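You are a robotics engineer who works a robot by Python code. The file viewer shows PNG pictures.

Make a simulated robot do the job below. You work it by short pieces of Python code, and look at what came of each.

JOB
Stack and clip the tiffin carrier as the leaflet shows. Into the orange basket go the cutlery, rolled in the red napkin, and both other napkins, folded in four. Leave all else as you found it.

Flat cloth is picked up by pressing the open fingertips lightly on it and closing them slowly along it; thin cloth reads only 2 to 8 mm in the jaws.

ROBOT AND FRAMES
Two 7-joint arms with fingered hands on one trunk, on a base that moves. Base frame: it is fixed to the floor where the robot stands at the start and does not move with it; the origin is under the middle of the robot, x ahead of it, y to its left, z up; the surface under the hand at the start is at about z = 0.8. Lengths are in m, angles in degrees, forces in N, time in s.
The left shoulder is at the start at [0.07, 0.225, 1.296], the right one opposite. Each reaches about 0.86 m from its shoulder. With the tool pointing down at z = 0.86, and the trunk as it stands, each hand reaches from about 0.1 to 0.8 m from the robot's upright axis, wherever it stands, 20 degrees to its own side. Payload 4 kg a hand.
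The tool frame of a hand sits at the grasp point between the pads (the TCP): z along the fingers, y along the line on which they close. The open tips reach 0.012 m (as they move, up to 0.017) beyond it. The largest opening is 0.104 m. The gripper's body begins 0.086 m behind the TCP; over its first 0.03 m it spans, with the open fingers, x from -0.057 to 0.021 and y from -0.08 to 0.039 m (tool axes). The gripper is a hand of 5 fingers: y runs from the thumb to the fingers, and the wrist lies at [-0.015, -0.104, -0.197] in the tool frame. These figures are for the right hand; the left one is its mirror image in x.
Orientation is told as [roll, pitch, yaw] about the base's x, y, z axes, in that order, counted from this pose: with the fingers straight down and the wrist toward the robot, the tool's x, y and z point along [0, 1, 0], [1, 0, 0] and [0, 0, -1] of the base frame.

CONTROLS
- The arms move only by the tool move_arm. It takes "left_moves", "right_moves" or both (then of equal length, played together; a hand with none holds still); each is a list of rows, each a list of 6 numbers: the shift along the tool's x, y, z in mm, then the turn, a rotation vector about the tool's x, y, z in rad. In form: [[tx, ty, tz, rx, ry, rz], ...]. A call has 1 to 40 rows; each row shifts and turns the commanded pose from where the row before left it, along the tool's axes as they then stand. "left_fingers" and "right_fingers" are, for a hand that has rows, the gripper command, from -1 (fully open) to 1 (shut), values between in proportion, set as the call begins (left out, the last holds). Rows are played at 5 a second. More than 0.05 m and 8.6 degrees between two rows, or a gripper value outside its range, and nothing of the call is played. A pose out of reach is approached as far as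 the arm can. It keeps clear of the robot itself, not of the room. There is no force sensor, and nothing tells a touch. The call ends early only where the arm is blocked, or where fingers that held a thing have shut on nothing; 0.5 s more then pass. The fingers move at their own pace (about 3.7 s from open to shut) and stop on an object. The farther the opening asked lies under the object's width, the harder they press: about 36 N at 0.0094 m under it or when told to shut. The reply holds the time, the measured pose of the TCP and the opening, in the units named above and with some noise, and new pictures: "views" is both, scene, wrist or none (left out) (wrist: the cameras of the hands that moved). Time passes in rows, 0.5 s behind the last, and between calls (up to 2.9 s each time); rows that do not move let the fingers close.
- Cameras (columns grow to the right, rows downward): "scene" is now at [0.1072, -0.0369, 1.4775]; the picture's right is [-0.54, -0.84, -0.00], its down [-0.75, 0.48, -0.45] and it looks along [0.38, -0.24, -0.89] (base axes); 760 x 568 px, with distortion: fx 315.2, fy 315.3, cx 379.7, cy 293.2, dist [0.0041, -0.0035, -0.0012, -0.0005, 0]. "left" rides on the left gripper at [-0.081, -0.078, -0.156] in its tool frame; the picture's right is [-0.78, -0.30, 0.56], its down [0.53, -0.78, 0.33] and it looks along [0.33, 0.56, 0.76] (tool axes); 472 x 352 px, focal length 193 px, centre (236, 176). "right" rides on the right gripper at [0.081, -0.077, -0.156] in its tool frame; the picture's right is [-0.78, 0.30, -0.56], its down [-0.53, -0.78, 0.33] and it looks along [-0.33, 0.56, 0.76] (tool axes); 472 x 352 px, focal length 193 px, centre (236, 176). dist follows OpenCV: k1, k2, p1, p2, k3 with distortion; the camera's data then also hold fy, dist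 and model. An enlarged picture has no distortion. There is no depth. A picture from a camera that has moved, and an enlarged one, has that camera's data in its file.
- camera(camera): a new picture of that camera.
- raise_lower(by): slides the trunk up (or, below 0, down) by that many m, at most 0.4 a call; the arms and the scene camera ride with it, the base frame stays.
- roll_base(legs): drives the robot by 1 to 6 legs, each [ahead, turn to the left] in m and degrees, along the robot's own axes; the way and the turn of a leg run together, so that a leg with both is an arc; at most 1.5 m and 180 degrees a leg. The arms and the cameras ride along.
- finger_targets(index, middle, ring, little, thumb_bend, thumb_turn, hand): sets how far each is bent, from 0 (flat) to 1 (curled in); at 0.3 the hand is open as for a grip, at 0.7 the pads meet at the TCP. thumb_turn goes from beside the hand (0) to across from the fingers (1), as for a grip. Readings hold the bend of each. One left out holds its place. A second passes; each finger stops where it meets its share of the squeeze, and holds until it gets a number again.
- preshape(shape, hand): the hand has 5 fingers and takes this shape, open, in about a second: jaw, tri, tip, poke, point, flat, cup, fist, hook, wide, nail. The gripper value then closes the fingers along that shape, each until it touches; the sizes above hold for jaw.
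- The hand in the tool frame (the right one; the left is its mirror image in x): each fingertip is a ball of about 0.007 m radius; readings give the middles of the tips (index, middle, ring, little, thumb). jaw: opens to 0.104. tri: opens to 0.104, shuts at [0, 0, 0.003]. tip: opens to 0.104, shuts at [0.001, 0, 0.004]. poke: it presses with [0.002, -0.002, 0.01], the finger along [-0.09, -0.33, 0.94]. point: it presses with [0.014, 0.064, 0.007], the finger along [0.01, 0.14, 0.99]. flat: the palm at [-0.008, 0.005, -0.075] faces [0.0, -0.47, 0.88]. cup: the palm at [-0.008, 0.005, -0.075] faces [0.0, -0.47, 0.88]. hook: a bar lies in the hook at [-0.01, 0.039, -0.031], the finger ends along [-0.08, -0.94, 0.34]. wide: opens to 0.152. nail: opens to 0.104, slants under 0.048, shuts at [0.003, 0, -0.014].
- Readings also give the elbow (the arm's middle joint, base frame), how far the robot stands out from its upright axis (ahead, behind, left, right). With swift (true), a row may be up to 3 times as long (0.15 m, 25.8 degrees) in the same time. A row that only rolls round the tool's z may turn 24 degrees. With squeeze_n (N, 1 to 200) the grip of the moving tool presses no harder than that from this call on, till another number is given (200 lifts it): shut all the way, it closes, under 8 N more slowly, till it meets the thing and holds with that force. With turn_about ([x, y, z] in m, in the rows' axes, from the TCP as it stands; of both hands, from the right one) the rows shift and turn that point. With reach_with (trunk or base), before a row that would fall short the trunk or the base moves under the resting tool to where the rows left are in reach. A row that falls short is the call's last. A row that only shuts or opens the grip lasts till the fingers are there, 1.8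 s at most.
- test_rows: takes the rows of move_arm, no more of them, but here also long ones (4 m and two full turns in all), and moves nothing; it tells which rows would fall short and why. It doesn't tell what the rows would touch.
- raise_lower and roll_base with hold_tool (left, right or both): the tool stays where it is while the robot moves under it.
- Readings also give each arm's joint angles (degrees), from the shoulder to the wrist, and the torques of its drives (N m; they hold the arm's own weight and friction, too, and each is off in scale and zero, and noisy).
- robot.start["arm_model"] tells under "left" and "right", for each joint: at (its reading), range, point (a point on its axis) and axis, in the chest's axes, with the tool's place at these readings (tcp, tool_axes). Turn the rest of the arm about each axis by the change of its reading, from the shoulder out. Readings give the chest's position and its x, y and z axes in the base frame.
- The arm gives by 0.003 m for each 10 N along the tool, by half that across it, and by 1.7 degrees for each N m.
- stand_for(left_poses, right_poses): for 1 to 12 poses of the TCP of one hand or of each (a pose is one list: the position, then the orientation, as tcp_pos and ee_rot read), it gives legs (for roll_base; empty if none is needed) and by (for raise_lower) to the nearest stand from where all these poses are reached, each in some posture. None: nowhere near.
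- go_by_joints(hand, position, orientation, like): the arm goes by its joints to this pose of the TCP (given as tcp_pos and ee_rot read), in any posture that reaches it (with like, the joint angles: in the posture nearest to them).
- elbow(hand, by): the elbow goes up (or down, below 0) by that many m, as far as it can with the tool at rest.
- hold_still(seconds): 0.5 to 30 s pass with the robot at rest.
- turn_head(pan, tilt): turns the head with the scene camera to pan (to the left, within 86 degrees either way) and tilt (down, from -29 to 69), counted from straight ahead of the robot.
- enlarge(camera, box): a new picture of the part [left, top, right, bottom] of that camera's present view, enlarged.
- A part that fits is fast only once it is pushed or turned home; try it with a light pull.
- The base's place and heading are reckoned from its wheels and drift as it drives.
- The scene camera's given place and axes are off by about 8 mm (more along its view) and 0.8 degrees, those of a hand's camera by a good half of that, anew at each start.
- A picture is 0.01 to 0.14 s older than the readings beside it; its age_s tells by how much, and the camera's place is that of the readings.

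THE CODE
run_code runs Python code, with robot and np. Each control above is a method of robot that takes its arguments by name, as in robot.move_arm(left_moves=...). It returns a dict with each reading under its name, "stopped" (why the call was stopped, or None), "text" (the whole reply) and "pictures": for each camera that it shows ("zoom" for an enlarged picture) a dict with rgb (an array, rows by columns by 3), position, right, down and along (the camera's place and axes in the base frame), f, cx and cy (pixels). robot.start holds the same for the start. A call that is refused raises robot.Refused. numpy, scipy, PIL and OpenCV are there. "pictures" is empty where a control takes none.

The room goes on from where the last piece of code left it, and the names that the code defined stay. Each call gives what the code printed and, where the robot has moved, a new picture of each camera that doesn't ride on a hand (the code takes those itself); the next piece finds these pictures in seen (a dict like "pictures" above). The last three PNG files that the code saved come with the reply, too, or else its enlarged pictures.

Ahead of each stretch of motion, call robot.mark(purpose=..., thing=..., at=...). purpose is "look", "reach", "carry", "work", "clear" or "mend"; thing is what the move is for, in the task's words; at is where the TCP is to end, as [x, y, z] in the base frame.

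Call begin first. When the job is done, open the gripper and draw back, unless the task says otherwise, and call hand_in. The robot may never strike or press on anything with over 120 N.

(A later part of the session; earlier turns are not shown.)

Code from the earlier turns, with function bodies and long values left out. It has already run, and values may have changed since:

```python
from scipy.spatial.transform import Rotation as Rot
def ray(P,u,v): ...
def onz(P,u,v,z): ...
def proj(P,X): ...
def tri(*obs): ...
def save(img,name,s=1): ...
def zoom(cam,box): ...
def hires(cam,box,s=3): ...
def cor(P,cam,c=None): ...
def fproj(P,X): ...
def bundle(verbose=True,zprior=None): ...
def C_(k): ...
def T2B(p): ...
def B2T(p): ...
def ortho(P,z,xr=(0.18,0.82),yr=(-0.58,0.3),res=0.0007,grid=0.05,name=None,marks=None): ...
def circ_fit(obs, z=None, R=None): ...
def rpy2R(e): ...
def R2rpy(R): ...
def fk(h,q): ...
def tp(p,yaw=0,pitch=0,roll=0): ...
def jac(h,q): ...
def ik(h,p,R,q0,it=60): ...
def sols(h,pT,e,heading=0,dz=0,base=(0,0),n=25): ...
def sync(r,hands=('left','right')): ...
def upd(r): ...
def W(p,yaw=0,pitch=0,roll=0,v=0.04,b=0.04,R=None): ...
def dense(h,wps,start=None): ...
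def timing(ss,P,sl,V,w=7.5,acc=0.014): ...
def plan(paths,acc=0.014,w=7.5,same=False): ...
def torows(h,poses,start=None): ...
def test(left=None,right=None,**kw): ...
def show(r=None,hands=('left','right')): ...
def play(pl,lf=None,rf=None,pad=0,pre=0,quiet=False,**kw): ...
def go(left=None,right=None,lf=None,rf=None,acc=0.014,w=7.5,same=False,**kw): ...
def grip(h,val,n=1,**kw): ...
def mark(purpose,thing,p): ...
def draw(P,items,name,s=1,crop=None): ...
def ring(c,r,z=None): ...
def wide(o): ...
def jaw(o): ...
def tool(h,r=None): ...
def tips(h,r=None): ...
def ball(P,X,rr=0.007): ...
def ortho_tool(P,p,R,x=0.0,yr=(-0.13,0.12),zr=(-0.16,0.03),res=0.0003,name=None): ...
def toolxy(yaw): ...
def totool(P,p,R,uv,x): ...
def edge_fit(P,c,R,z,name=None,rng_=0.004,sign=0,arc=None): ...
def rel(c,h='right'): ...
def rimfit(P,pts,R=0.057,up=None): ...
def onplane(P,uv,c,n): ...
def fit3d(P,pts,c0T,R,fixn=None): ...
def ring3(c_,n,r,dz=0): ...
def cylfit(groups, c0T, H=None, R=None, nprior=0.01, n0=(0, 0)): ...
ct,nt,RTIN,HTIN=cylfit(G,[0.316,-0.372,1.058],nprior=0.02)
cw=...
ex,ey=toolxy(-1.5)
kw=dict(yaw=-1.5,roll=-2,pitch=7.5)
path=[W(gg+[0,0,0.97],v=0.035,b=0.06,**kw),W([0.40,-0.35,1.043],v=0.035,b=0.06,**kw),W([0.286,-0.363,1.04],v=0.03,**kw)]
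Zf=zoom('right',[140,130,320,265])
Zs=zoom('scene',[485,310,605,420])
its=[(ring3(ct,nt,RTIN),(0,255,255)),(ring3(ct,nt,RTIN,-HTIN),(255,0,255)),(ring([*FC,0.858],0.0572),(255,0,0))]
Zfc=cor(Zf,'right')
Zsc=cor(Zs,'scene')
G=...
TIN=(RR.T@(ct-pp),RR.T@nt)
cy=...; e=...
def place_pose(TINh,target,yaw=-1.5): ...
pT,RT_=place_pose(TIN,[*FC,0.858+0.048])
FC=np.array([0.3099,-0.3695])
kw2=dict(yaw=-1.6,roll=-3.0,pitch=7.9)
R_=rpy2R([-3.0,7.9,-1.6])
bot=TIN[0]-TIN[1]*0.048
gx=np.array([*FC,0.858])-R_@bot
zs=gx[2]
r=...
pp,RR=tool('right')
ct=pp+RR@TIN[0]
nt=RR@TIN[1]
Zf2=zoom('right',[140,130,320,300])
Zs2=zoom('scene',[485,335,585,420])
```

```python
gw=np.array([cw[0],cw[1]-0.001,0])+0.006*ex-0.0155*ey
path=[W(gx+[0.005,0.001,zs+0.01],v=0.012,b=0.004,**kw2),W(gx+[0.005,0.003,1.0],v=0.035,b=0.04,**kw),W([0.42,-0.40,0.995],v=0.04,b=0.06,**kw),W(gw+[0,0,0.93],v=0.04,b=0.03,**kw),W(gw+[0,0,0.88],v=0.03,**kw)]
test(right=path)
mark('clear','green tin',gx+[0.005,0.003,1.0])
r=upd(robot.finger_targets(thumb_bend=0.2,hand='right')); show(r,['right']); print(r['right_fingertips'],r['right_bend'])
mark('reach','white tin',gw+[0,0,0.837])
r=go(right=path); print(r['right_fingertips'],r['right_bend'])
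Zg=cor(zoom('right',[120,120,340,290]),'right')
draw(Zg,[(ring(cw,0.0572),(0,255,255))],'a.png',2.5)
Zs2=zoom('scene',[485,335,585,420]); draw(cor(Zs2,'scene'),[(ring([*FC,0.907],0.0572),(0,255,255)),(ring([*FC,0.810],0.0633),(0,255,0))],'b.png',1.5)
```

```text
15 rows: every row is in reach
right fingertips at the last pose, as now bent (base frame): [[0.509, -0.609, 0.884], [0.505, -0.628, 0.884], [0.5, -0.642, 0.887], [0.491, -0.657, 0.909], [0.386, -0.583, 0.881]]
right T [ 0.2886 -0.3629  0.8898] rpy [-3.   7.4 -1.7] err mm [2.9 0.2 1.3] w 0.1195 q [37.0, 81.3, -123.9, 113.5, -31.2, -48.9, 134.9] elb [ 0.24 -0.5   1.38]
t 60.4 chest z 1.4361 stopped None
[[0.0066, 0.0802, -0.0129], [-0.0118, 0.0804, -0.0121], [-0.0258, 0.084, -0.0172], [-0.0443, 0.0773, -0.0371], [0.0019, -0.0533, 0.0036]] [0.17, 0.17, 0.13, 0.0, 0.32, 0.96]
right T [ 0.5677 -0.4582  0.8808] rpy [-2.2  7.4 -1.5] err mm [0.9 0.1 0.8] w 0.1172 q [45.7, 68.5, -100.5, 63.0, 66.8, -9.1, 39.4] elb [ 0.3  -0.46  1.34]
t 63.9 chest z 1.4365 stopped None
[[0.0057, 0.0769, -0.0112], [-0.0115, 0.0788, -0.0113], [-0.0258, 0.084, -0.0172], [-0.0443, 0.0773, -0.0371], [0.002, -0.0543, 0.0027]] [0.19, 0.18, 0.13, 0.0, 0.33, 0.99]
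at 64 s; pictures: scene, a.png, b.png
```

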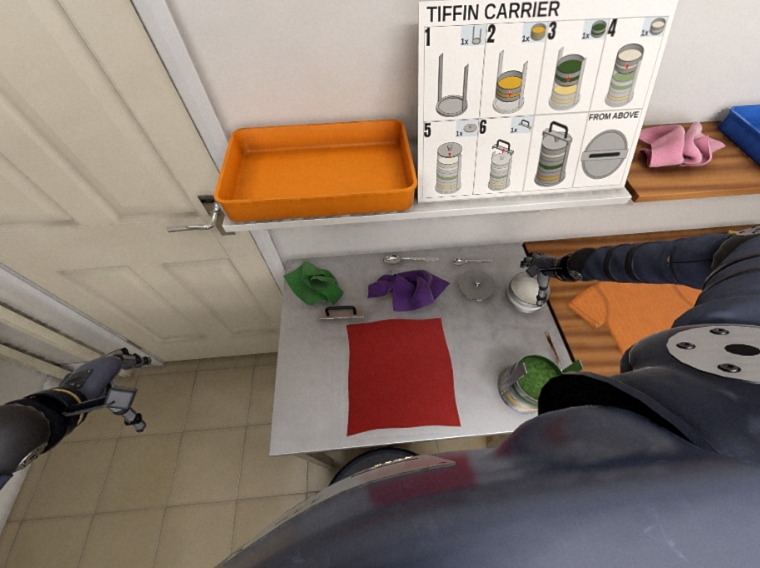

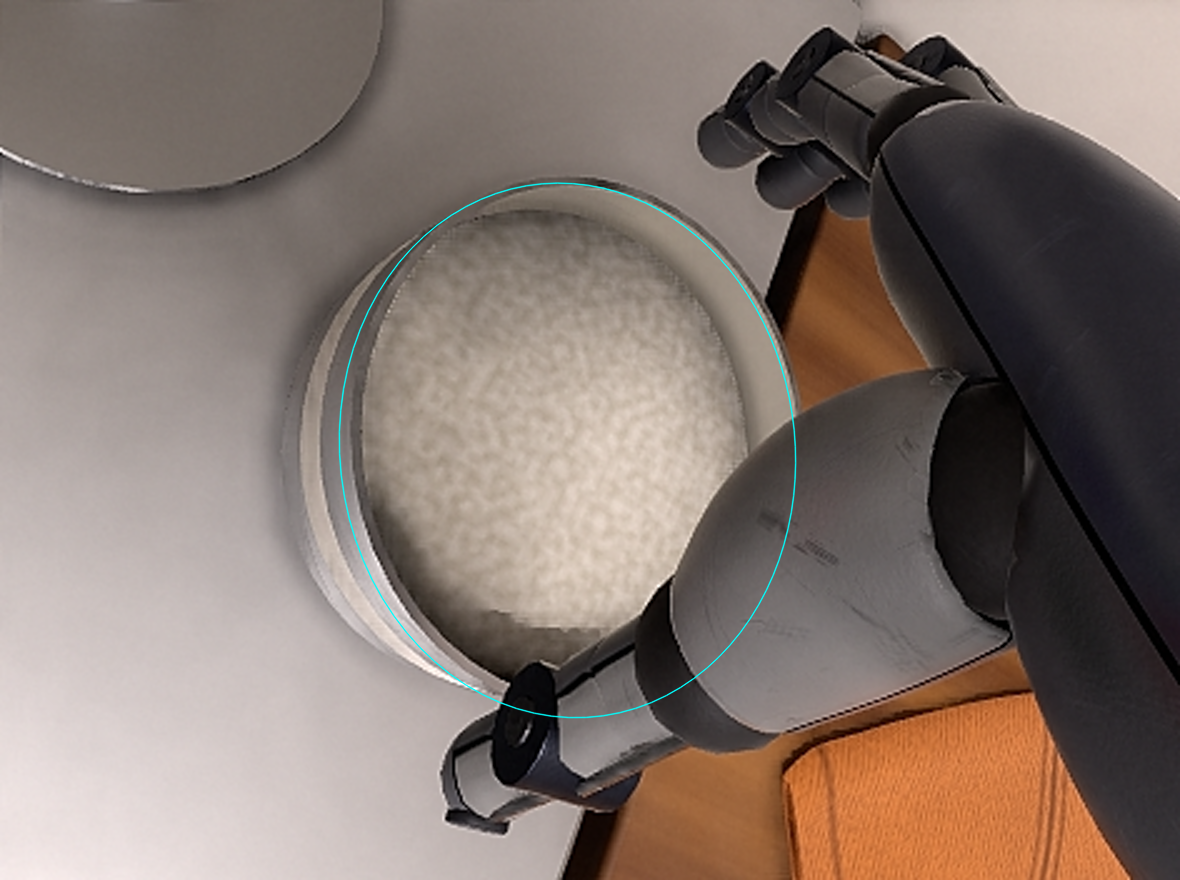

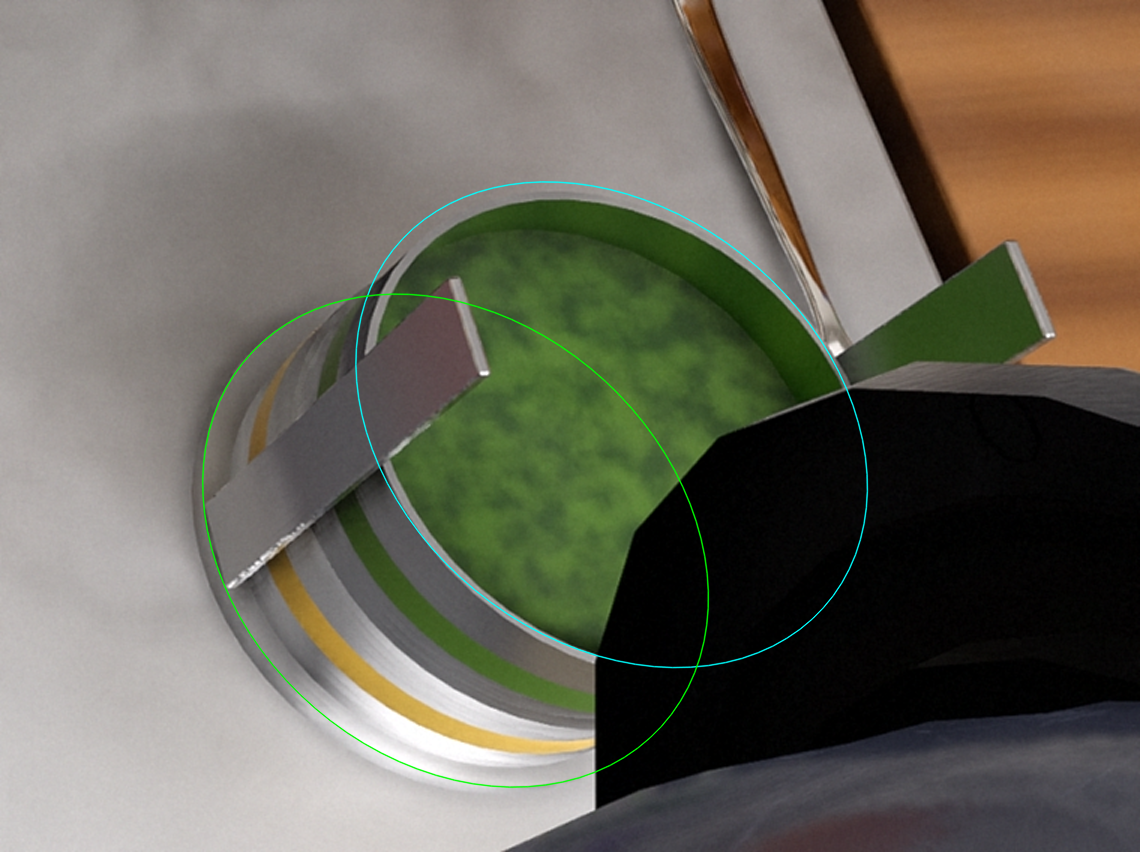

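```python
k=2.5
pts=[(u/k,v/k) for u,v in [(351,430),(372,310),(445,218),(565,177),(690,215),(765,305),(797,400),(372,560),(430,648),(495,692)]]
print(circ_fit([(Zg,pts)],R=0.0572))
cw,_,e=circ_fit([(Zg,pts)],R=0.0572,z=0.854);print(cw,e)
gw=np.array([cw[0],cw[1],0])+0.006*ex-0.0155*ey
r=go(right=[W(gw+[0,0,0.868],v=0.008,b=0,**kw),W(gw+[0,0,0.837],v=0.018,**kw)],rf=-1,pre=1)
print(r['right_fingertips'],r['right_bend']); rel(cw)
r=upd(robot.finger_targets(thumb_bend=0.3,thumb_turn=1.0,hand='right')); print(r['right_fingertips'],r['right_bend'])
r=upd(robot.finger_targets(thumb_bend=0.65,hand='right')); show(r,['right'])
print(r['right_fingertips'],r['right_bend'],r['right_joint torques']); rel(cw)
Za=cor(zoom('right',[130,120,350,300]),'right')
draw(Za,[(ball(Za,t),(0,255,0)) for t in tips('right')]+[(ring(cw,0.0572),(0,255,255))],'d.png',2)
```

```text
(array([ 0.5833, -0.4642,  0.8555]), np.float64(0.0572), np.float64(0.0007911694799975222))
[ 0.584  -0.4646  0.854 ] 0.0011384522787027257
right T [ 0.5691 -0.4586  0.8378] rpy [-2.2  7.4 -1.6] err mm [ 0.5 -0.4  0.8] w 0.1515 q [41.7, 60.8, -101.2, 51.3, 94.5, -4.7, 13.8] elb [ 0.31 -0.44  1.3 ]
t 65.5 chest z 1.4353 stopped None
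[[0.0062, 0.0825, -0.014], [-0.0102, 0.0828, -0.0125], [-0.0279, 0.084, -0.0172], [-0.045, 0.0763, -0.0361], [0.0, -0.0843, -0.0154]] [0.14, 0.16, 0.12, 0.01, 0.0, 1.0]
   gap 0.0056 z 0.8408 along 0.0686 side 0.0122
   gap 0.0048 z 0.8399 along 0.0687 side -0.0042
   gap 0.0098 z 0.8451 along 0.0706 side -0.0218
   gap 0.0117 z 0.8655 along 0.0654 side -0.0381
   gap 0.0329 z 0.8639 along -0.0966 side 0.0063
[[0.0062, 0.0825, -0.014], [-0.0102, 0.0828, -0.0125], [-0.0279, 0.084, -0.0172], [-0.045, 0.0763, -0.0361], [0.0007, -0.0605, 0.0008]] [0.14, 0.16, 0.12, 0.01, 0.3, 0.97]
right T [ 0.5678 -0.4592  0.8395] rpy [-2.3  7.8 -1.6] err mm [-0.8 -1.1  2.5] w 0.1135 q [41.7, 61.1, -100.8, 51.6, 94.8, -5.4, 13.1] elb [ 0.31 -0.44  1.3 ]
t 67.6 chest z 1.4353 stopped None
[[0.0064, 0.0864, -0.0173], [-0.0109, 0.0876, -0.0152], [-0.0277, 0.0841, -0.0177], [-0.0448, 0.0771, -0.0359], [-0.001, -0.0416, 0.0057]] [0.11, 0.14, 0.12, 0.0, 0.11, 1.0] [8.85, 8.47, 3.65, -2.78, 0.2, 0.95, -0.08]
   gap 0.0086 z 0.8446 along 0.0716 side 0.0119
   gap 0.0088 z 0.8431 along 0.0726 side -0.0055
   gap 0.0090 z 0.8467 along 0.0695 side -0.0222
   gap 0.0117 z 0.8664 along 0.0651 side -0.0385
   gap -0.0056 z 0.8395 along -0.0583 side 0.0038
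at 68 s; pictures: scene, d.png
```

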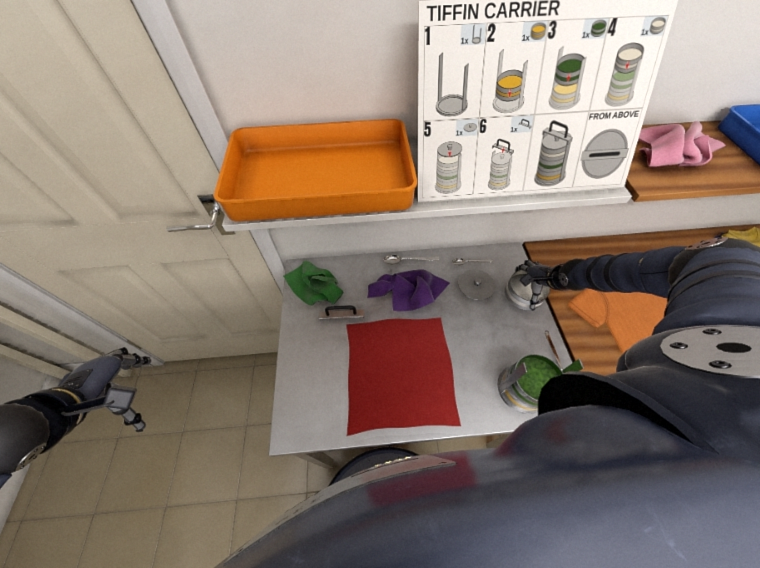

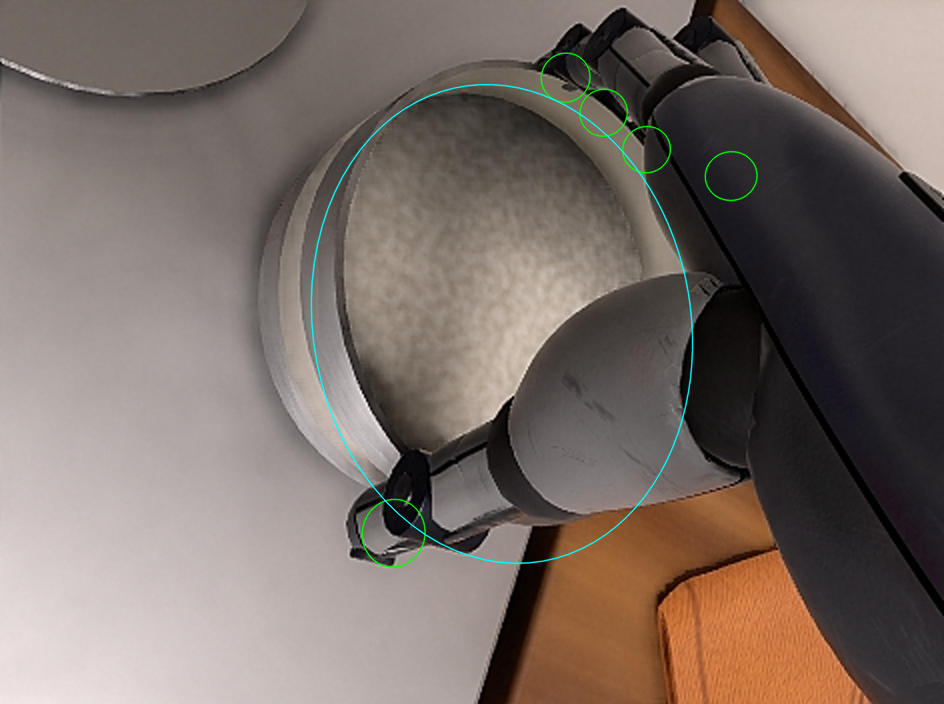

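```python
mark('carry','white tin',[0.284,-0.363,0.94])
r=go(right=[W(gw+[0,0,0.851],v=0.008,**kw)],acc=0.006)
print(r['right_fingertips'],r['right_bend'],r['right_joint torques'])
Zb=cor(zoom('right',[130,120,350,300]),'right')
save(np.clip(np.dstack([Za['rgb'].mean(2),Zb['rgb'].mean(2),Zb['rgb'].mean(2)])*1.1,0,255),'d2.png',2)
path=[W(gw+[-0.01,0,0.92],v=0.03,b=0.04,**kw),W([0.42,-0.39,1.043],v=0.035,b=0.07,**kw),W([0.284,-0.363,1.04],v=0.03,**kw)]
test(right=path,acc=0.008)
for p_,R_ in plan({'right':path},acc=0.008)['right'][4:]: 
    c_=B2T(p_+R_@TIN[0]); print(c_, 'bottom',round(c_[2]-0.054,3),'dist R upright',round(np.hypot(c_[0]-0.319,c_[1]+0.43)-0.057,3))
```

```text
right T [ 0.5689 -0.4581  0.8514] rpy [-2.1  7.6 -1.5] err mm [0.3 0.1 0.4] w 0.1092 q [44.7, 63.3, -103.7, 55.4, 82.2, -5.5, 26.7] elb [ 0.31 -0.44  1.31]
t 68.7 chest z 1.4353 stopped None
[[0.0071, 0.0853, -0.0147], [-0.0112, 0.0862, -0.014], [-0.0277, 0.0843, -0.0166], [-0.0453, 0.0771, -0.0366], [0.0074, -0.0369, 0.0059]] [0.12, 0.14, 0.12, 0.0, 0.33, 1.0] [9.71, 10.76, 4.63, -3.23, 0.31, 0.72, -0.16]
16 rows: every row is in reach
right fingertips at the last pose, as now bent (base frame): [[0.263, -0.443, 1.044], [0.259, -0.46, 1.043], [0.253, -0.476, 1.047], [0.244, -0.491, 1.068], [0.145, -0.407, 1.039]]
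[ 0.5601 -0.4542  0.954 ] bottom 0.9 dist R upright 0.185
[ 0.5354 -0.4421  0.9762] bottom 0.922 dist R upright 0.16
[ 0.5107 -0.4299  0.9982] bottom 0.944 dist R upright 0.135
[ 0.4857 -0.4178  1.02  ] bottom 0.966 dist R upright 0.11
[ 0.4578 -0.4062  1.0381] bottom 0.984 dist R upright 0.084
[ 0.4295 -0.3967  1.0494] bottom 0.995 dist R upright 0.058
[ 0.4008 -0.389   1.055 ] bottom 1.001 dist R upright 0.035
[ 0.3713 -0.3826  1.0559] bottom 1.002 dist R upright 0.014
[ 0.3437 -0.3772  1.0553] bottom 1.001 dist R upright 0.001
[ 0.3238 -0.3732  1.0549] bottom 1.001 dist R upright -0.0
[ 0.3118 -0.3708  1.0546] bottom 1.001 dist R upright 0.003
[ 0.3078 -0.37    1.0545] bottom 1.001 dist R upright 0.004
at 69 s; pictures: scene, d2.png
```

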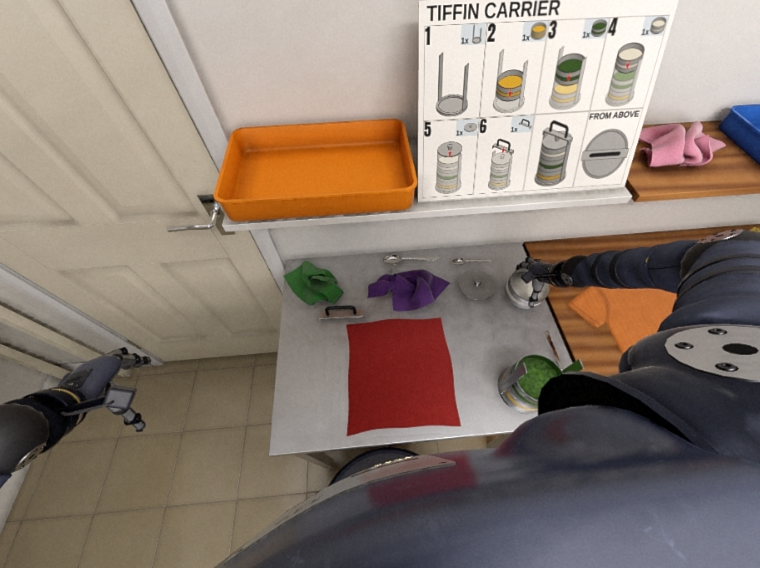

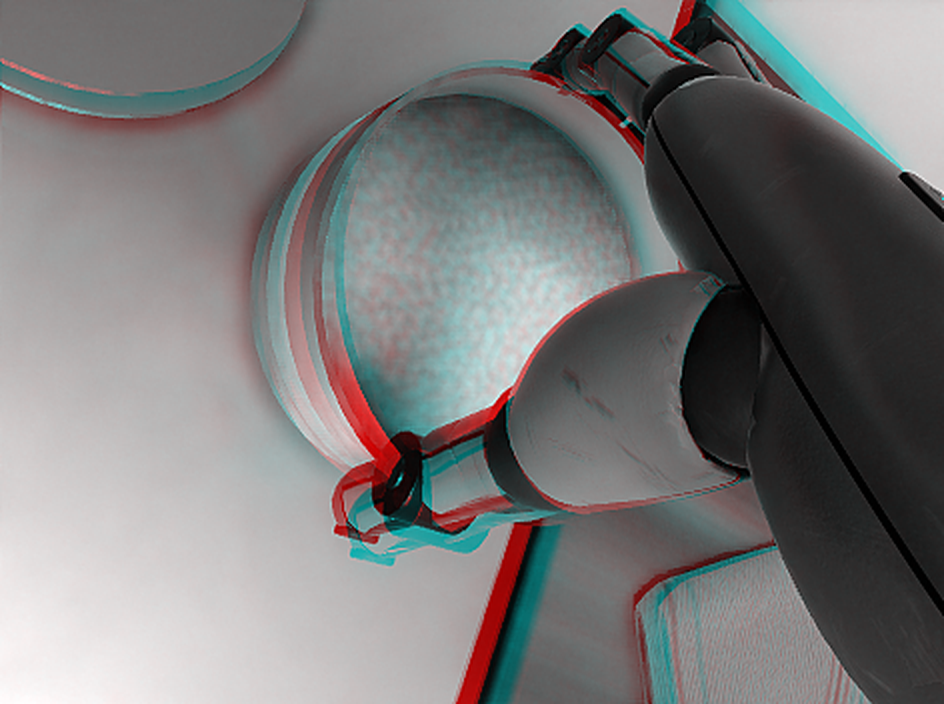

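```python
Zb=cor(zoom('right',[150,125,320,275]),'right')
pp,RR=tool('right'); ct=pp+RR@TIN[0]; nt=RR@TIN[1]
draw(Zb,[(ball(Zb,t),(0,255,0)) for t in tips('right')]+[(ring3(ct,nt,RTIN),(0,255,255))],'a.png',2.5)
Zs=cor(zoom('scene',[495,255,565,320]),'scene'); draw(Zs,[(ball(Zs,t),(0,255,0)) for t in tips('right')]+[(ring3(ct,nt,RTIN),(0,255,255))],'b.png',1.5)
```

```text
at 69 s; pictures: a.png, b.png
```

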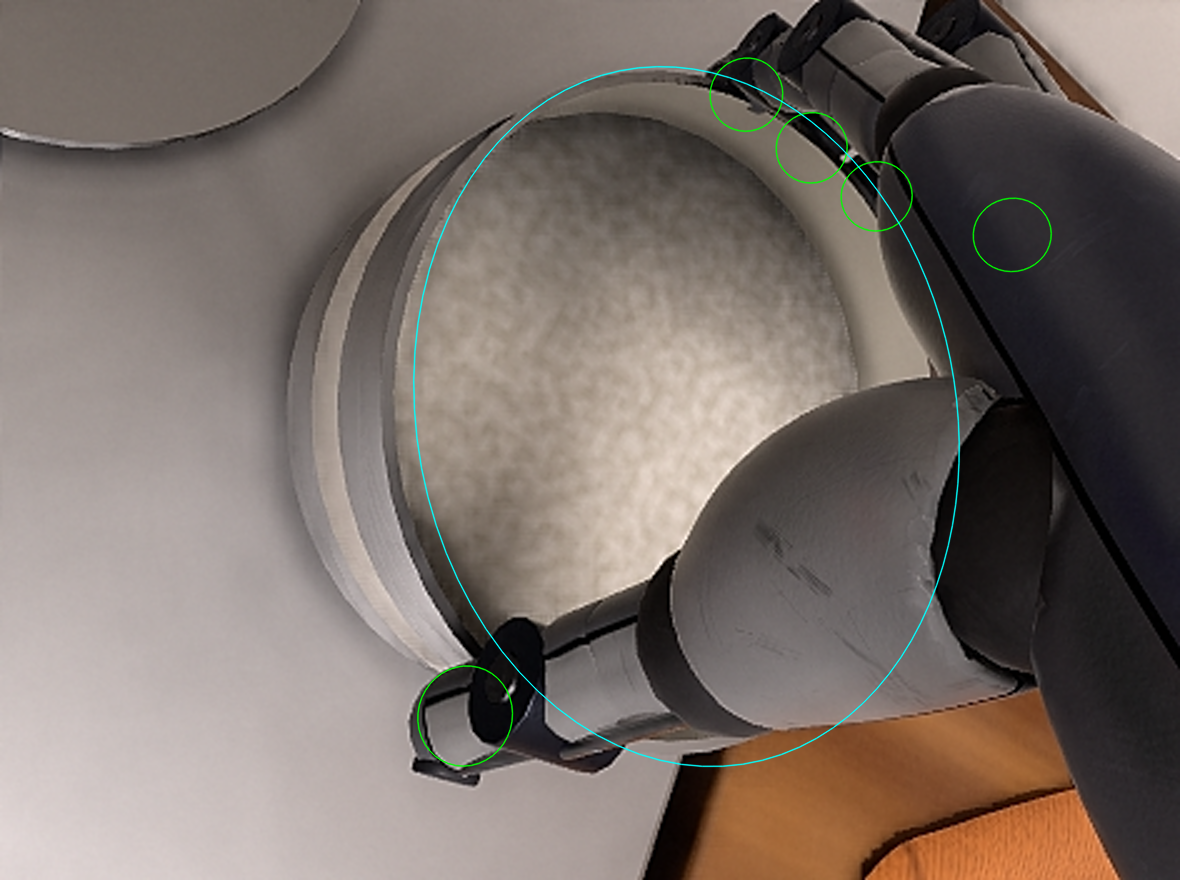

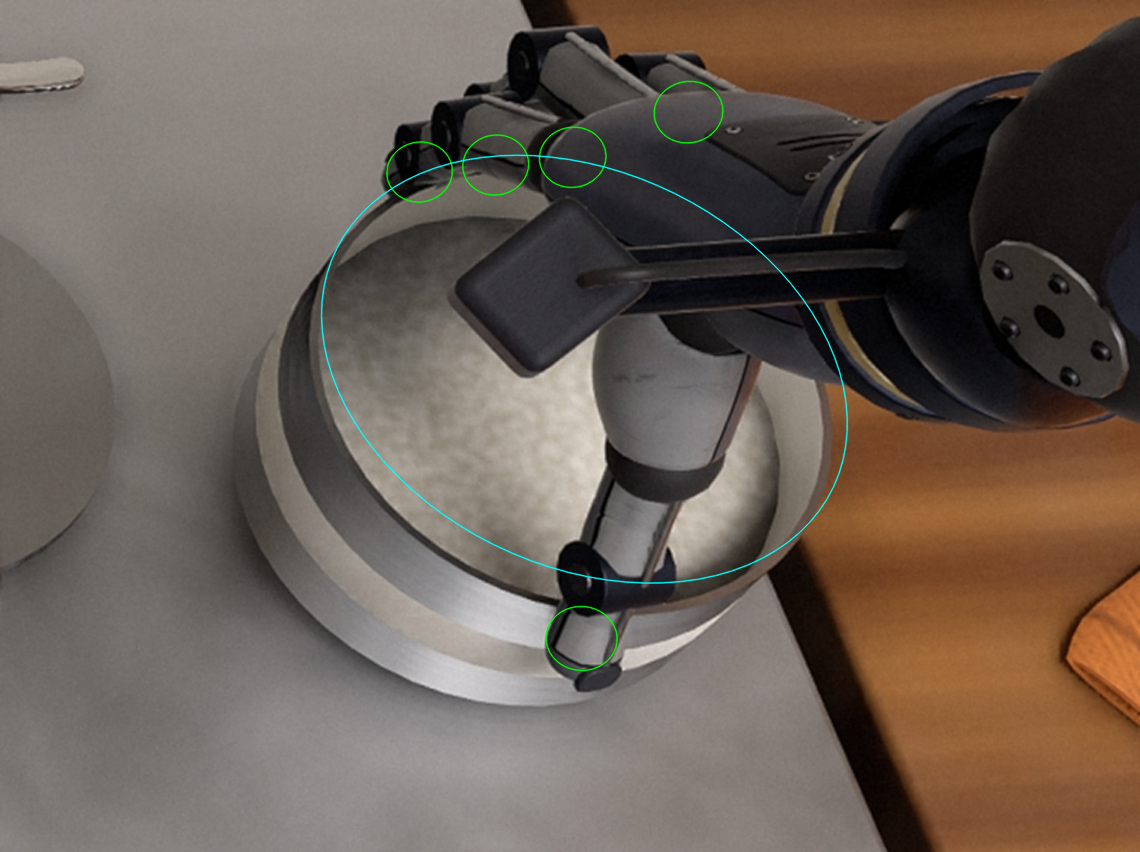

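```python
G=[(Zb,2.5,'ro',[(382,400),(400,275),(460,170),(550,98),(650,69),(400,525),(445,620),(720,755)]),(Zb,2.5,'ri',[(395,400),(412,278),(470,178),(560,105),(655,82),(790,125),(870,200),(413,520),(460,618)]),(Zb,2.5,'bo',[(287,400),(305,290),(360,210),(305,520),(360,615),(420,665)]),
(Zs,1.5,'ro',[(310,330),(335,250),(385,195),(335,430),(420,535),(540,600),(680,608),(775,565),(833,440)]),(Zs,1.5,'bo',[(233,450),(250,370),(270,565),(380,665),(530,705),(650,680)])]
ct,nt,_,_=cylfit(G,[0.59,-0.465,0.862],R=0.0572,H=0.0456,nprior=0.2)
for t in tips('right'):
    d=t-ct; print('depth %.4f gap %.4f'%(-d@nt,np.linalg.norm(d-nt*(d@nt))-0.0642), B2T(d))
print('lowest foot z',min(p[2] for p in ring3(ct,nt,0.053,-0.054)))
```

```text
rim centre [ 0.5916 -0.464   0.8604] n [-0.1033 -0.0302  0.9942] R 0.0572 H 0.0456 t 0.0020 res mm 0.58
depth 0.0129 gap -0.0002 [ 0.064   0.0113 -0.006 ]
depth 0.0126 gap -0.0004 [ 0.0644 -0.0071 -0.0062]
depth 0.0085 gap 0.0021 [ 0.0625 -0.0234 -0.0027]
depth -0.0138 gap 0.0072 [ 0.0577 -0.0402  0.0187]
depth 0.0044 gap -0.0020 [-0.0598  0.014  -0.0103]
lowest foot z 0.8010457505159063
at 69 s; pictures: none, as the robot has not moved
```

```python
mark('mend','white tin',gw+[0,0,0.837])
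r=go(right=[W(gw+[0,0,0.840],v=0.006,**kw)],acc=0.006)
print(r['right_fingertips'],r['right_bend'])
kw3=dict(yaw=-1.5,roll=-2,pitch=4.5)
r=go(right=[W(gw+[0.002,0,0.837],v=0.003,**kw3)],rf=-1,pre=2,pad=1,squeeze_n=24)
print(r['right_fingertips'],r['right_bend'])
Zg=cor(zoom('right',[150,125,320,275]),'right')
draw(Zg,[(ring(cw,0.0572),(0,255,255))],'a.png',2.5)
```

```text
right T [ 0.5704 -0.4577  0.8445] rpy [-2.3  7.5 -1.6] err mm [1.8 0.5 4.5] w 0.1113 q [43.8, 61.7, -103.6, 52.9, 88.7, -4.8, 20.5] elb [ 0.31 -0.44  1.31]
t 69.8 chest z 1.4353 stopped None
[[0.0063, 0.0858, -0.0156], [-0.0108, 0.0877, -0.0138], [-0.0273, 0.085, -0.0181], [-0.0453, 0.0771, -0.0366], [-0.0022, -0.038, 0.0064]] [0.11, 0.13, 0.12, 0.0, 0.32, 1.0]
right T [ 0.5706 -0.4586  0.837 ] rpy [-2.   4.6 -1.5] err mm [ 0.  -0.4  0. ] w 0.151 q [36.7, 61.5, -93.7, 52.2, 68.7, -2.9, 35.7] elb [ 0.3  -0.44  1.29]
t 71.3 chest z 1.4353 stopped None
[[0.0054, 0.0842, -0.0148], [-0.0107, 0.0808, -0.0119], [-0.0286, 0.0829, -0.0168], [-0.0457, 0.0779, -0.039], [-0.0002, -0.0829, -0.0144]] [0.14, 0.17, 0.13, 0.0, 0.0, 1.0]
at 71 s; pictures: scene, a.png
```

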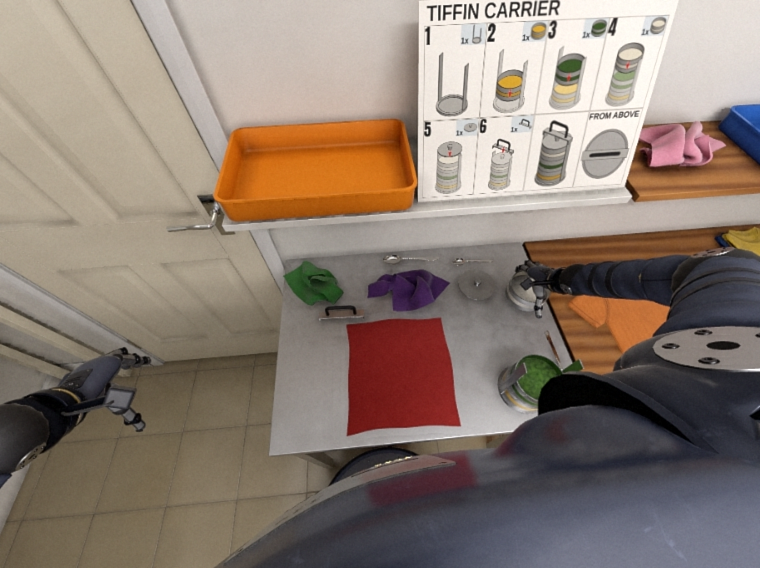

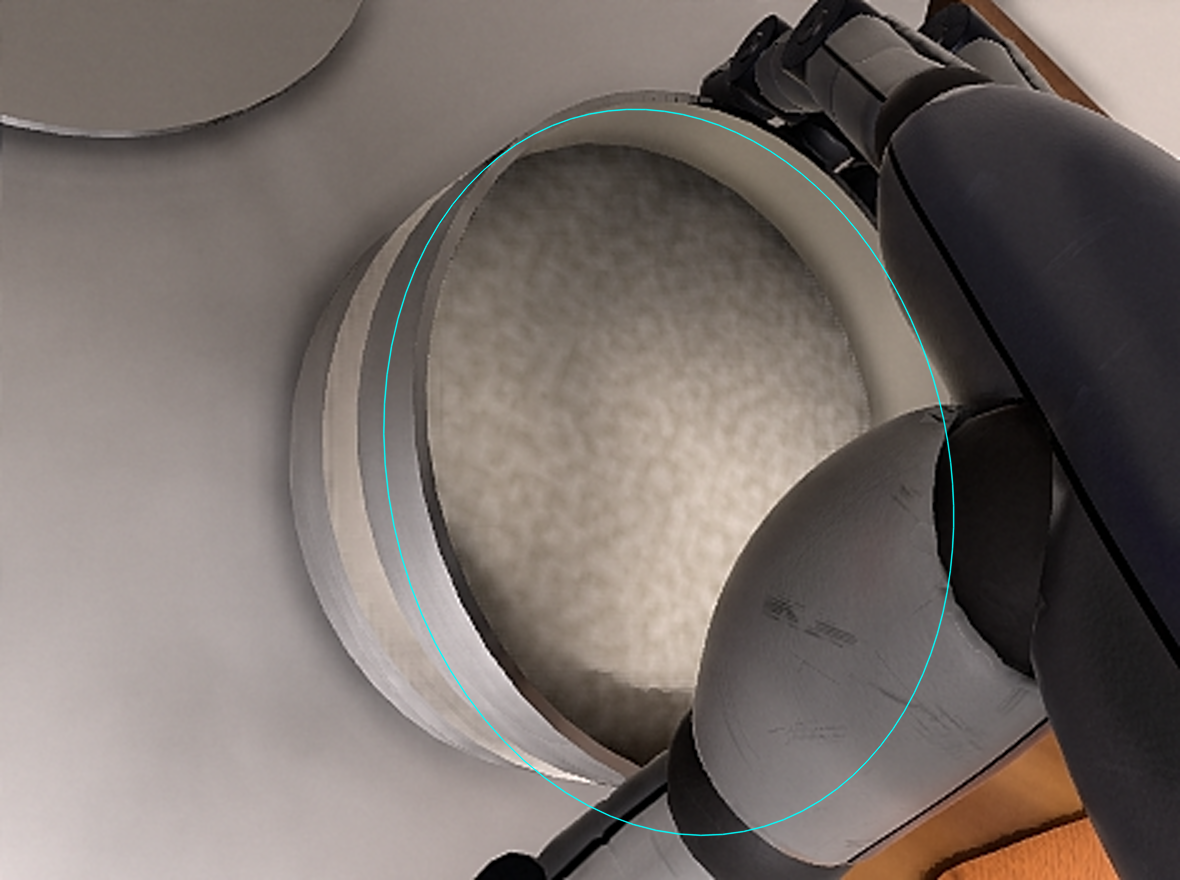

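```python
pts=[(u/2.5,v/2.5) for u,v in [(414,420),(432,285),(490,175),(570,112),(650,91),(430,540),(480,650),(550,735),(610,778)]]
cw,_,e=circ_fit([(Zg,pts)],R=0.0572,z=0.8545);print(cw,e); rel(cw)
print(circ_fit([(Zg,pts)],R=0.0572))
```

```text
[ 0.5884 -0.4669  0.8545] 0.0008474542751013073
   gap 0.0045 z 0.8448 along 0.0671 side 0.0138
   gap -0.0004 z 0.8427 along 0.0635 side -0.0024
   gap 0.0051 z 0.8481 along 0.0661 side -0.0202
   gap 0.0087 z 0.8712 along 0.0629 side -0.0365
   gap 0.0358 z 0.8580 along -0.0995 side 0.0081
(array([ 0.5875, -0.4664,  0.8568]), np.float64(0.0572), np.float64(0.00046571571473212614))
at 71 s; pictures: none, as the robot has not moved
```

```python
gw=gw+[0.002,0,0]-0.004*ex+0.0015*ey
r=go(right=[W(gw+[0,0,0.8365],v=0.004,**kw3)],quiet=True)
r=upd(robot.finger_targets(thumb_bend=0.3,thumb_turn=1.0,hand='right')); print(r['right_fingertips'],r['right_bend'])
r=upd(robot.finger_targets(thumb_bend=0.65,hand='right')); show(r,['right'])
print(r['right_fingertips'],r['right_bend'],r['right_joint torques']); rel(cw)
Za=cor(zoom('right',[150,125,320,275]),'right')
mark('carry','white tin',[0.284,-0.363,0.94])
r=go(right=[W(gw+[0,0,0.853],v=0.008,**kw3)],acc=0.006,pre=2)
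print(r['right_fingertips'],r['right_bend'],r['right_joint torques'])
Zb=cor(zoom('right',[150,125,320,275]),'right')
save(np.clip(np.dstack([Za['rgb'].mean(2),Zb['rgb'].mean(2),Zb['rgb'].mean(2)])*1.1,0,255),'d2.png',2)
draw(Zb,[(ball(Zb,t),(0,255,0)) for t in tips('right')],'a.png',2.5)
Zs=cor(zoom('scene',[495,255,565,320]),'scene'); draw(Zs,[(ball(Zs,t),(0,255,0)) for t in tips('right')],'b.png',1.5)
```

```text
[[0.0054, 0.0842, -0.0148], [-0.0112, 0.0828, -0.0126], [-0.0286, 0.0829, -0.0168], [-0.0448, 0.0767, -0.0367], [-0.0001, -0.0606, 0.001]] [0.14, 0.16, 0.13, 0.0, 0.31, 1.0]
right T [ 0.5705 -0.4632  0.8386] rpy [-2.1  4.8 -1.5] err mm [-1.5 -0.9  2.1] w 0.1155 q [42.1, 61.1, -104.0, 51.4, 74.1, -0.5, 35.8] elb [ 0.31 -0.44  1.3 ]
t 74.3 chest z 1.4354 stopped None
[[0.0073, 0.0852, -0.0176], [-0.0104, 0.0859, -0.0146], [-0.0272, 0.0839, -0.0159], [-0.0448, 0.0767, -0.0367], [0.0043, -0.0424, 0.0067]] [0.11, 0.14, 0.12, 0.0, 0.12, 1.0] [9.0, 8.48, 3.42, -2.24, 0.28, 0.77, -0.04]
   gap 0.0053 z 0.8487 along 0.0684 side 0.0112
   gap 0.0052 z 0.8463 along 0.0689 side -0.0066
   gap 0.0070 z 0.8484 along 0.0671 side -0.0233
   gap 0.0096 z 0.8704 along 0.0617 side -0.0402
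   gap -0.0028 z 0.8353 along -0.0608 side 0.0073
right T [ 0.5722 -0.4621  0.8541] rpy [-2.   4.8 -1.4] err mm [0.2 0.1 1.1] w 0.1085 q [37.9, 64.3, -93.1, 56.0, 66.6, -4.9, 37.1] elb [ 0.3  -0.45  1.31]
t 75.8 chest z 1.4353 stopped None
[[0.0062, 0.0826, -0.0143], [-0.0104, 0.0837, -0.0133], [-0.0259, 0.0831, -0.0166], [-0.0448, 0.0767, -0.0367], [0.0095, -0.0384, 0.0048]] [0.14, 0.16, 0.13, 0.0, 0.09, 1.0] [9.89, 12.3, 4.38, -2.81, 0.15, 0.81, -0.01]
at 76 s; pictures: scene, d2.png, a.png, b.png
```

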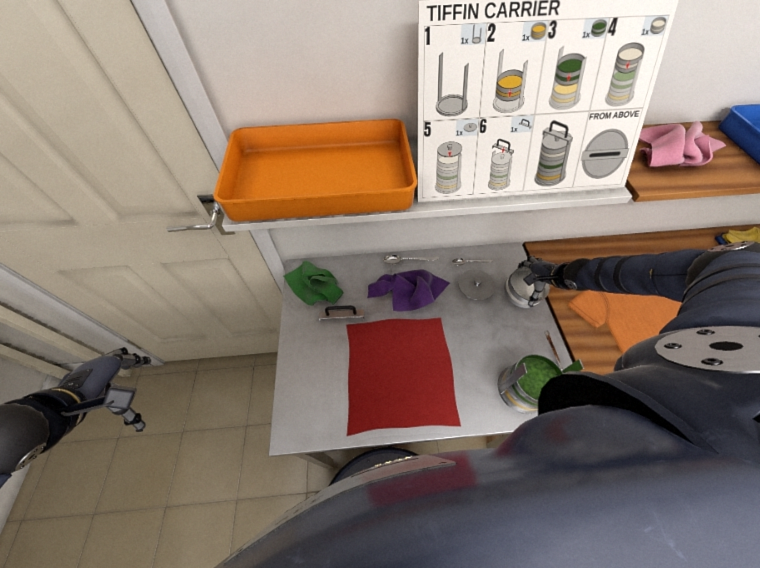

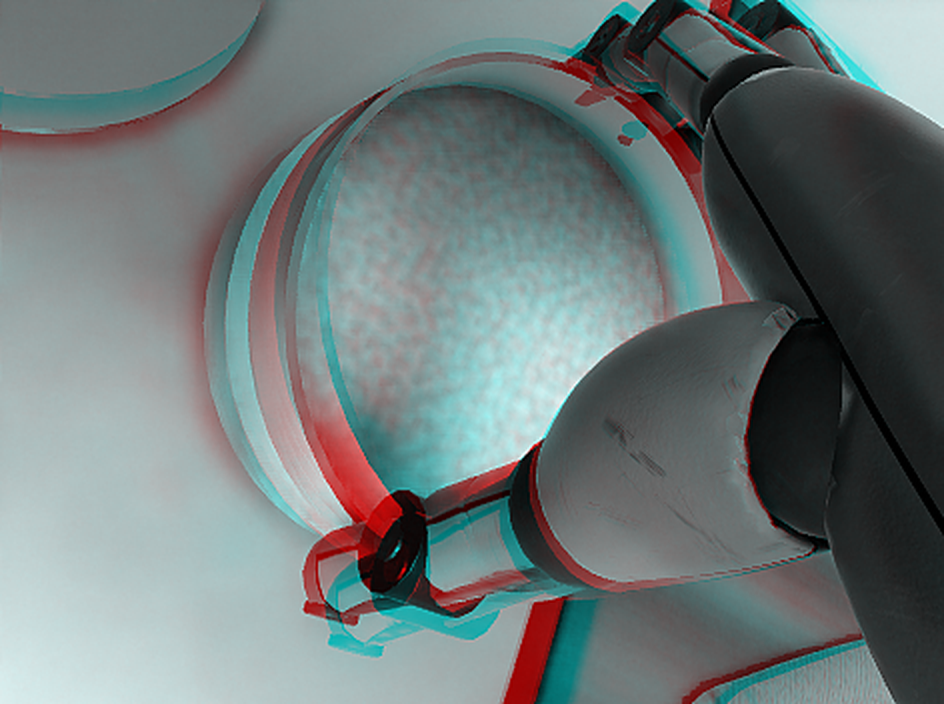

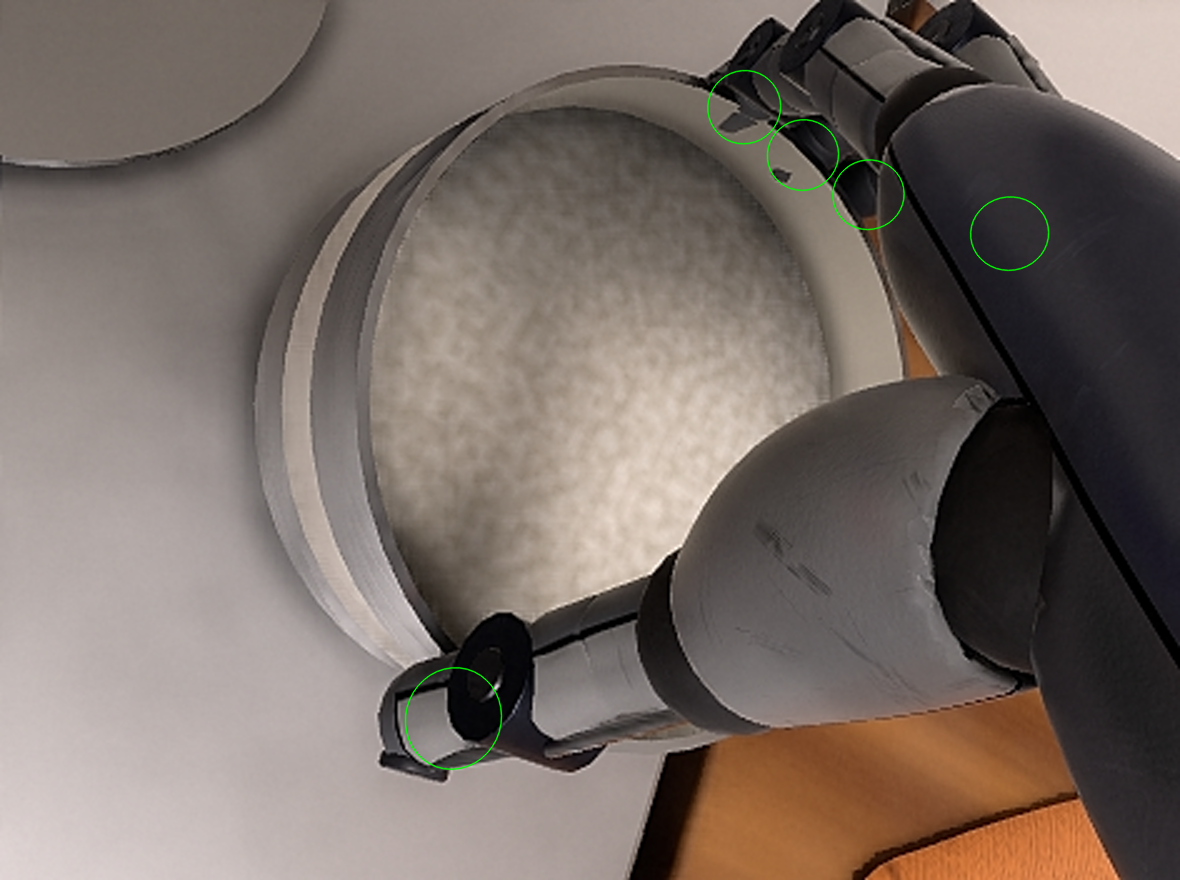

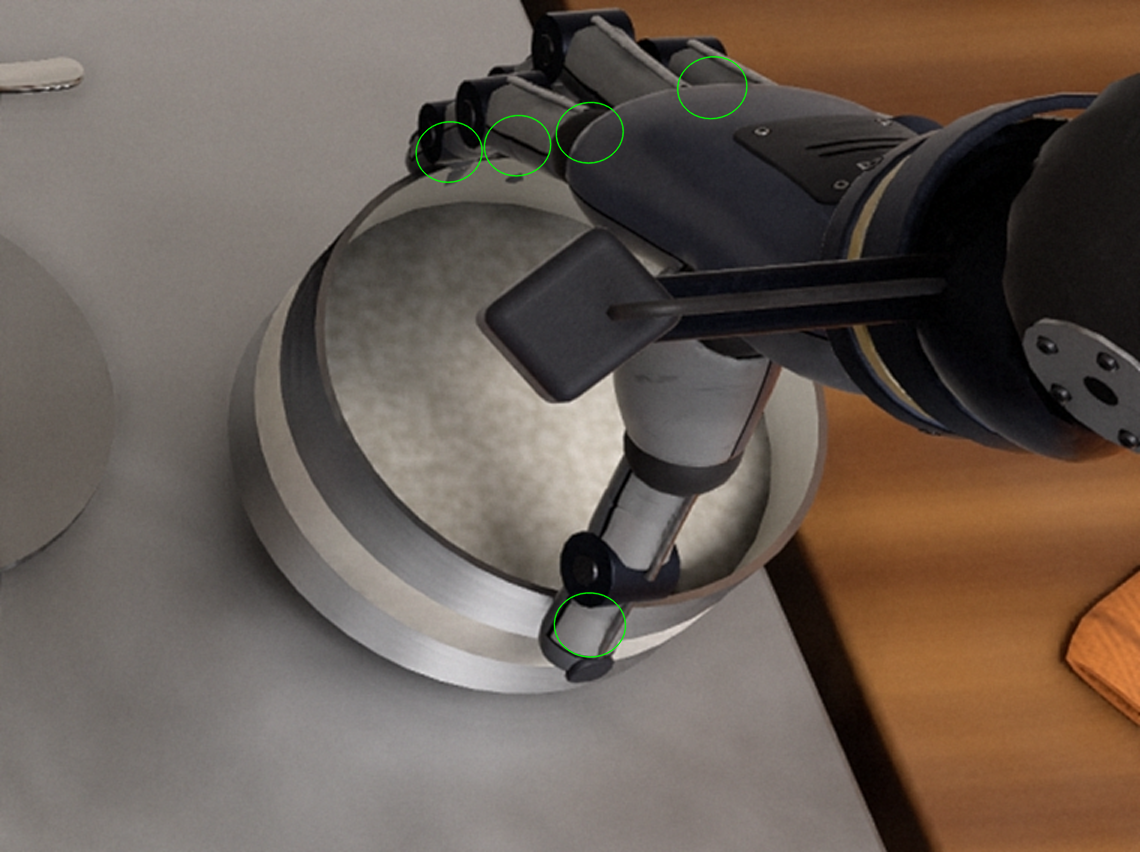

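```python
G=[(Zb,2.5,'ro',[(357,380),(378,265),(435,165),(520,92),(620,65),(375,510),(420,615),(903,370),(885,265),(680,752)]),(Zb,2.5,'ri',[(370,385),(390,270),(445,172),(530,100),(625,78),(388,505),(435,612),(830,185)]),(Zb,2.5,'bo',[(255,400),(272,290),(330,200),(272,520),(330,615),(385,662)]),
(Zs,1.5,'ro',[(315,320),(335,240),(400,180),(340,425),(425,530),(545,597),(670,603),(770,555),(826,430)]),(Zs,1.5,'bo',[(228,425),(245,345),(265,545),(375,650),(520,693),(650,660)])]
ct,nt,_,_=cylfit(G,[0.59,-0.465,0.862],R=0.0572,H=0.0456,nprior=0.2)
for t in tips('right'):
    d=t-ct; print('depth %.4f gap %.4f'%(-d@nt,np.linalg.norm(d-nt*(d@nt))-0.0642), B2T(d))
print('lowest foot z',min(p[2] for p in ring3(ct,nt,0.053,-0.054)))
Zn=cor(zoom('right',[150,125,320,275]),'right')
save(np.clip(np.dstack([Zb['rgb'].mean(2),Zn['rgb'].mean(2),Zn['rgb'].mean(2)])*1.1,0,255),'d2.png',2)
```

```text
rim centre [ 0.5932 -0.464   0.862 ] n [-0.1389 -0.063   0.9883] R 0.0572 H 0.0456 t 0.0023 res mm 0.65
depth 0.0099 gap -0.0020 [ 0.0627  0.0066 -0.0008]
depth 0.0094 gap -0.0008 [ 0.0633 -0.01   -0.0013]
depth 0.0045 gap 0.0033 [ 0.0627 -0.0254  0.0026]
depth -0.0183 gap 0.0095 [ 0.0576 -0.0435  0.0238]
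depth 0.0022 gap -0.0028 [-0.0594  0.0122 -0.0098]
lowest foot z 0.8005198331668775
at 76 s; pictures: d2.png
```

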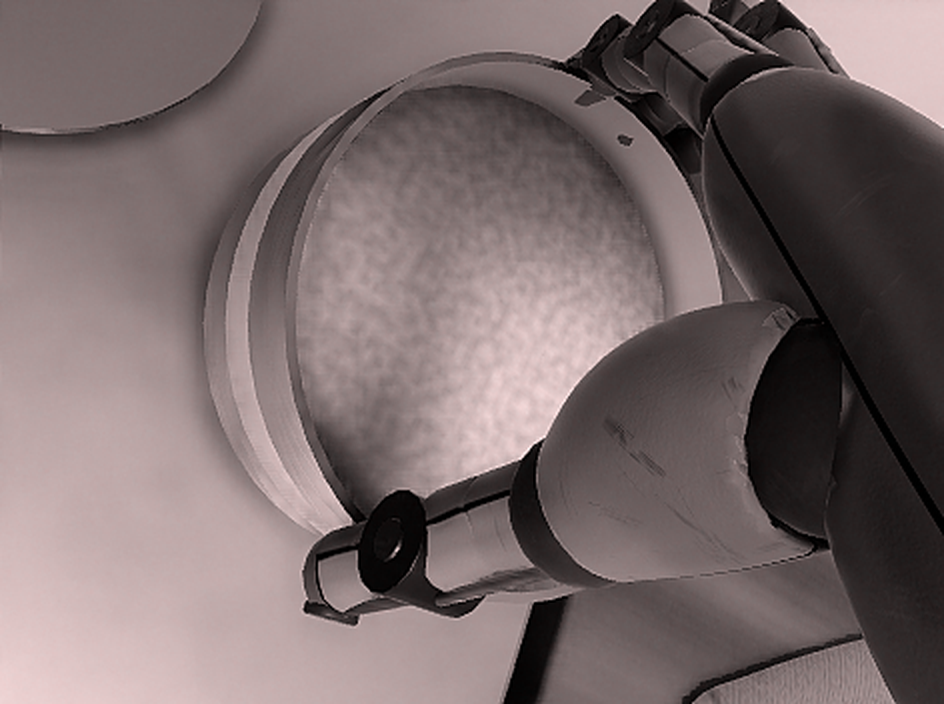

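```python
pp,RR=tool('right')
X,e=tri((Zb,486/2.5,678/2.5),(Zs,585/1.5,570/1.5)); print('IP disc',RR.T@(X-pp),e)
X2,e=tri((Zb,413/2.5,765/2.5),(Zs,590/1.5,669/1.5)); print('nail',RR.T@(X2-pp),e)
Zt=cor(zoom('right',[190,200,290,275]),'right'); draw(Zt,[(ball(Zt,tips('right')[4]),(0,255,0)),(ring3(ct,nt,0.0572),(0,255,255))],'a.png',2.5)
Zl=cor(zoom('left',[400,0,472,110]),'left'); save(Zl['rgb'],'b.png',2)
print(fproj(cor(robot.camera(camera='left')['pictures']['left'],'left'),ct))
```

```text
IP disc [ 0.0155 -0.0363 -0.0134] [0.0002 0.0002]
nail [ 0.0094 -0.0454  0.012 ] [0. 0.]
[2399.0842 -947.4752]
at 76 s; pictures: a.png, b.png
```

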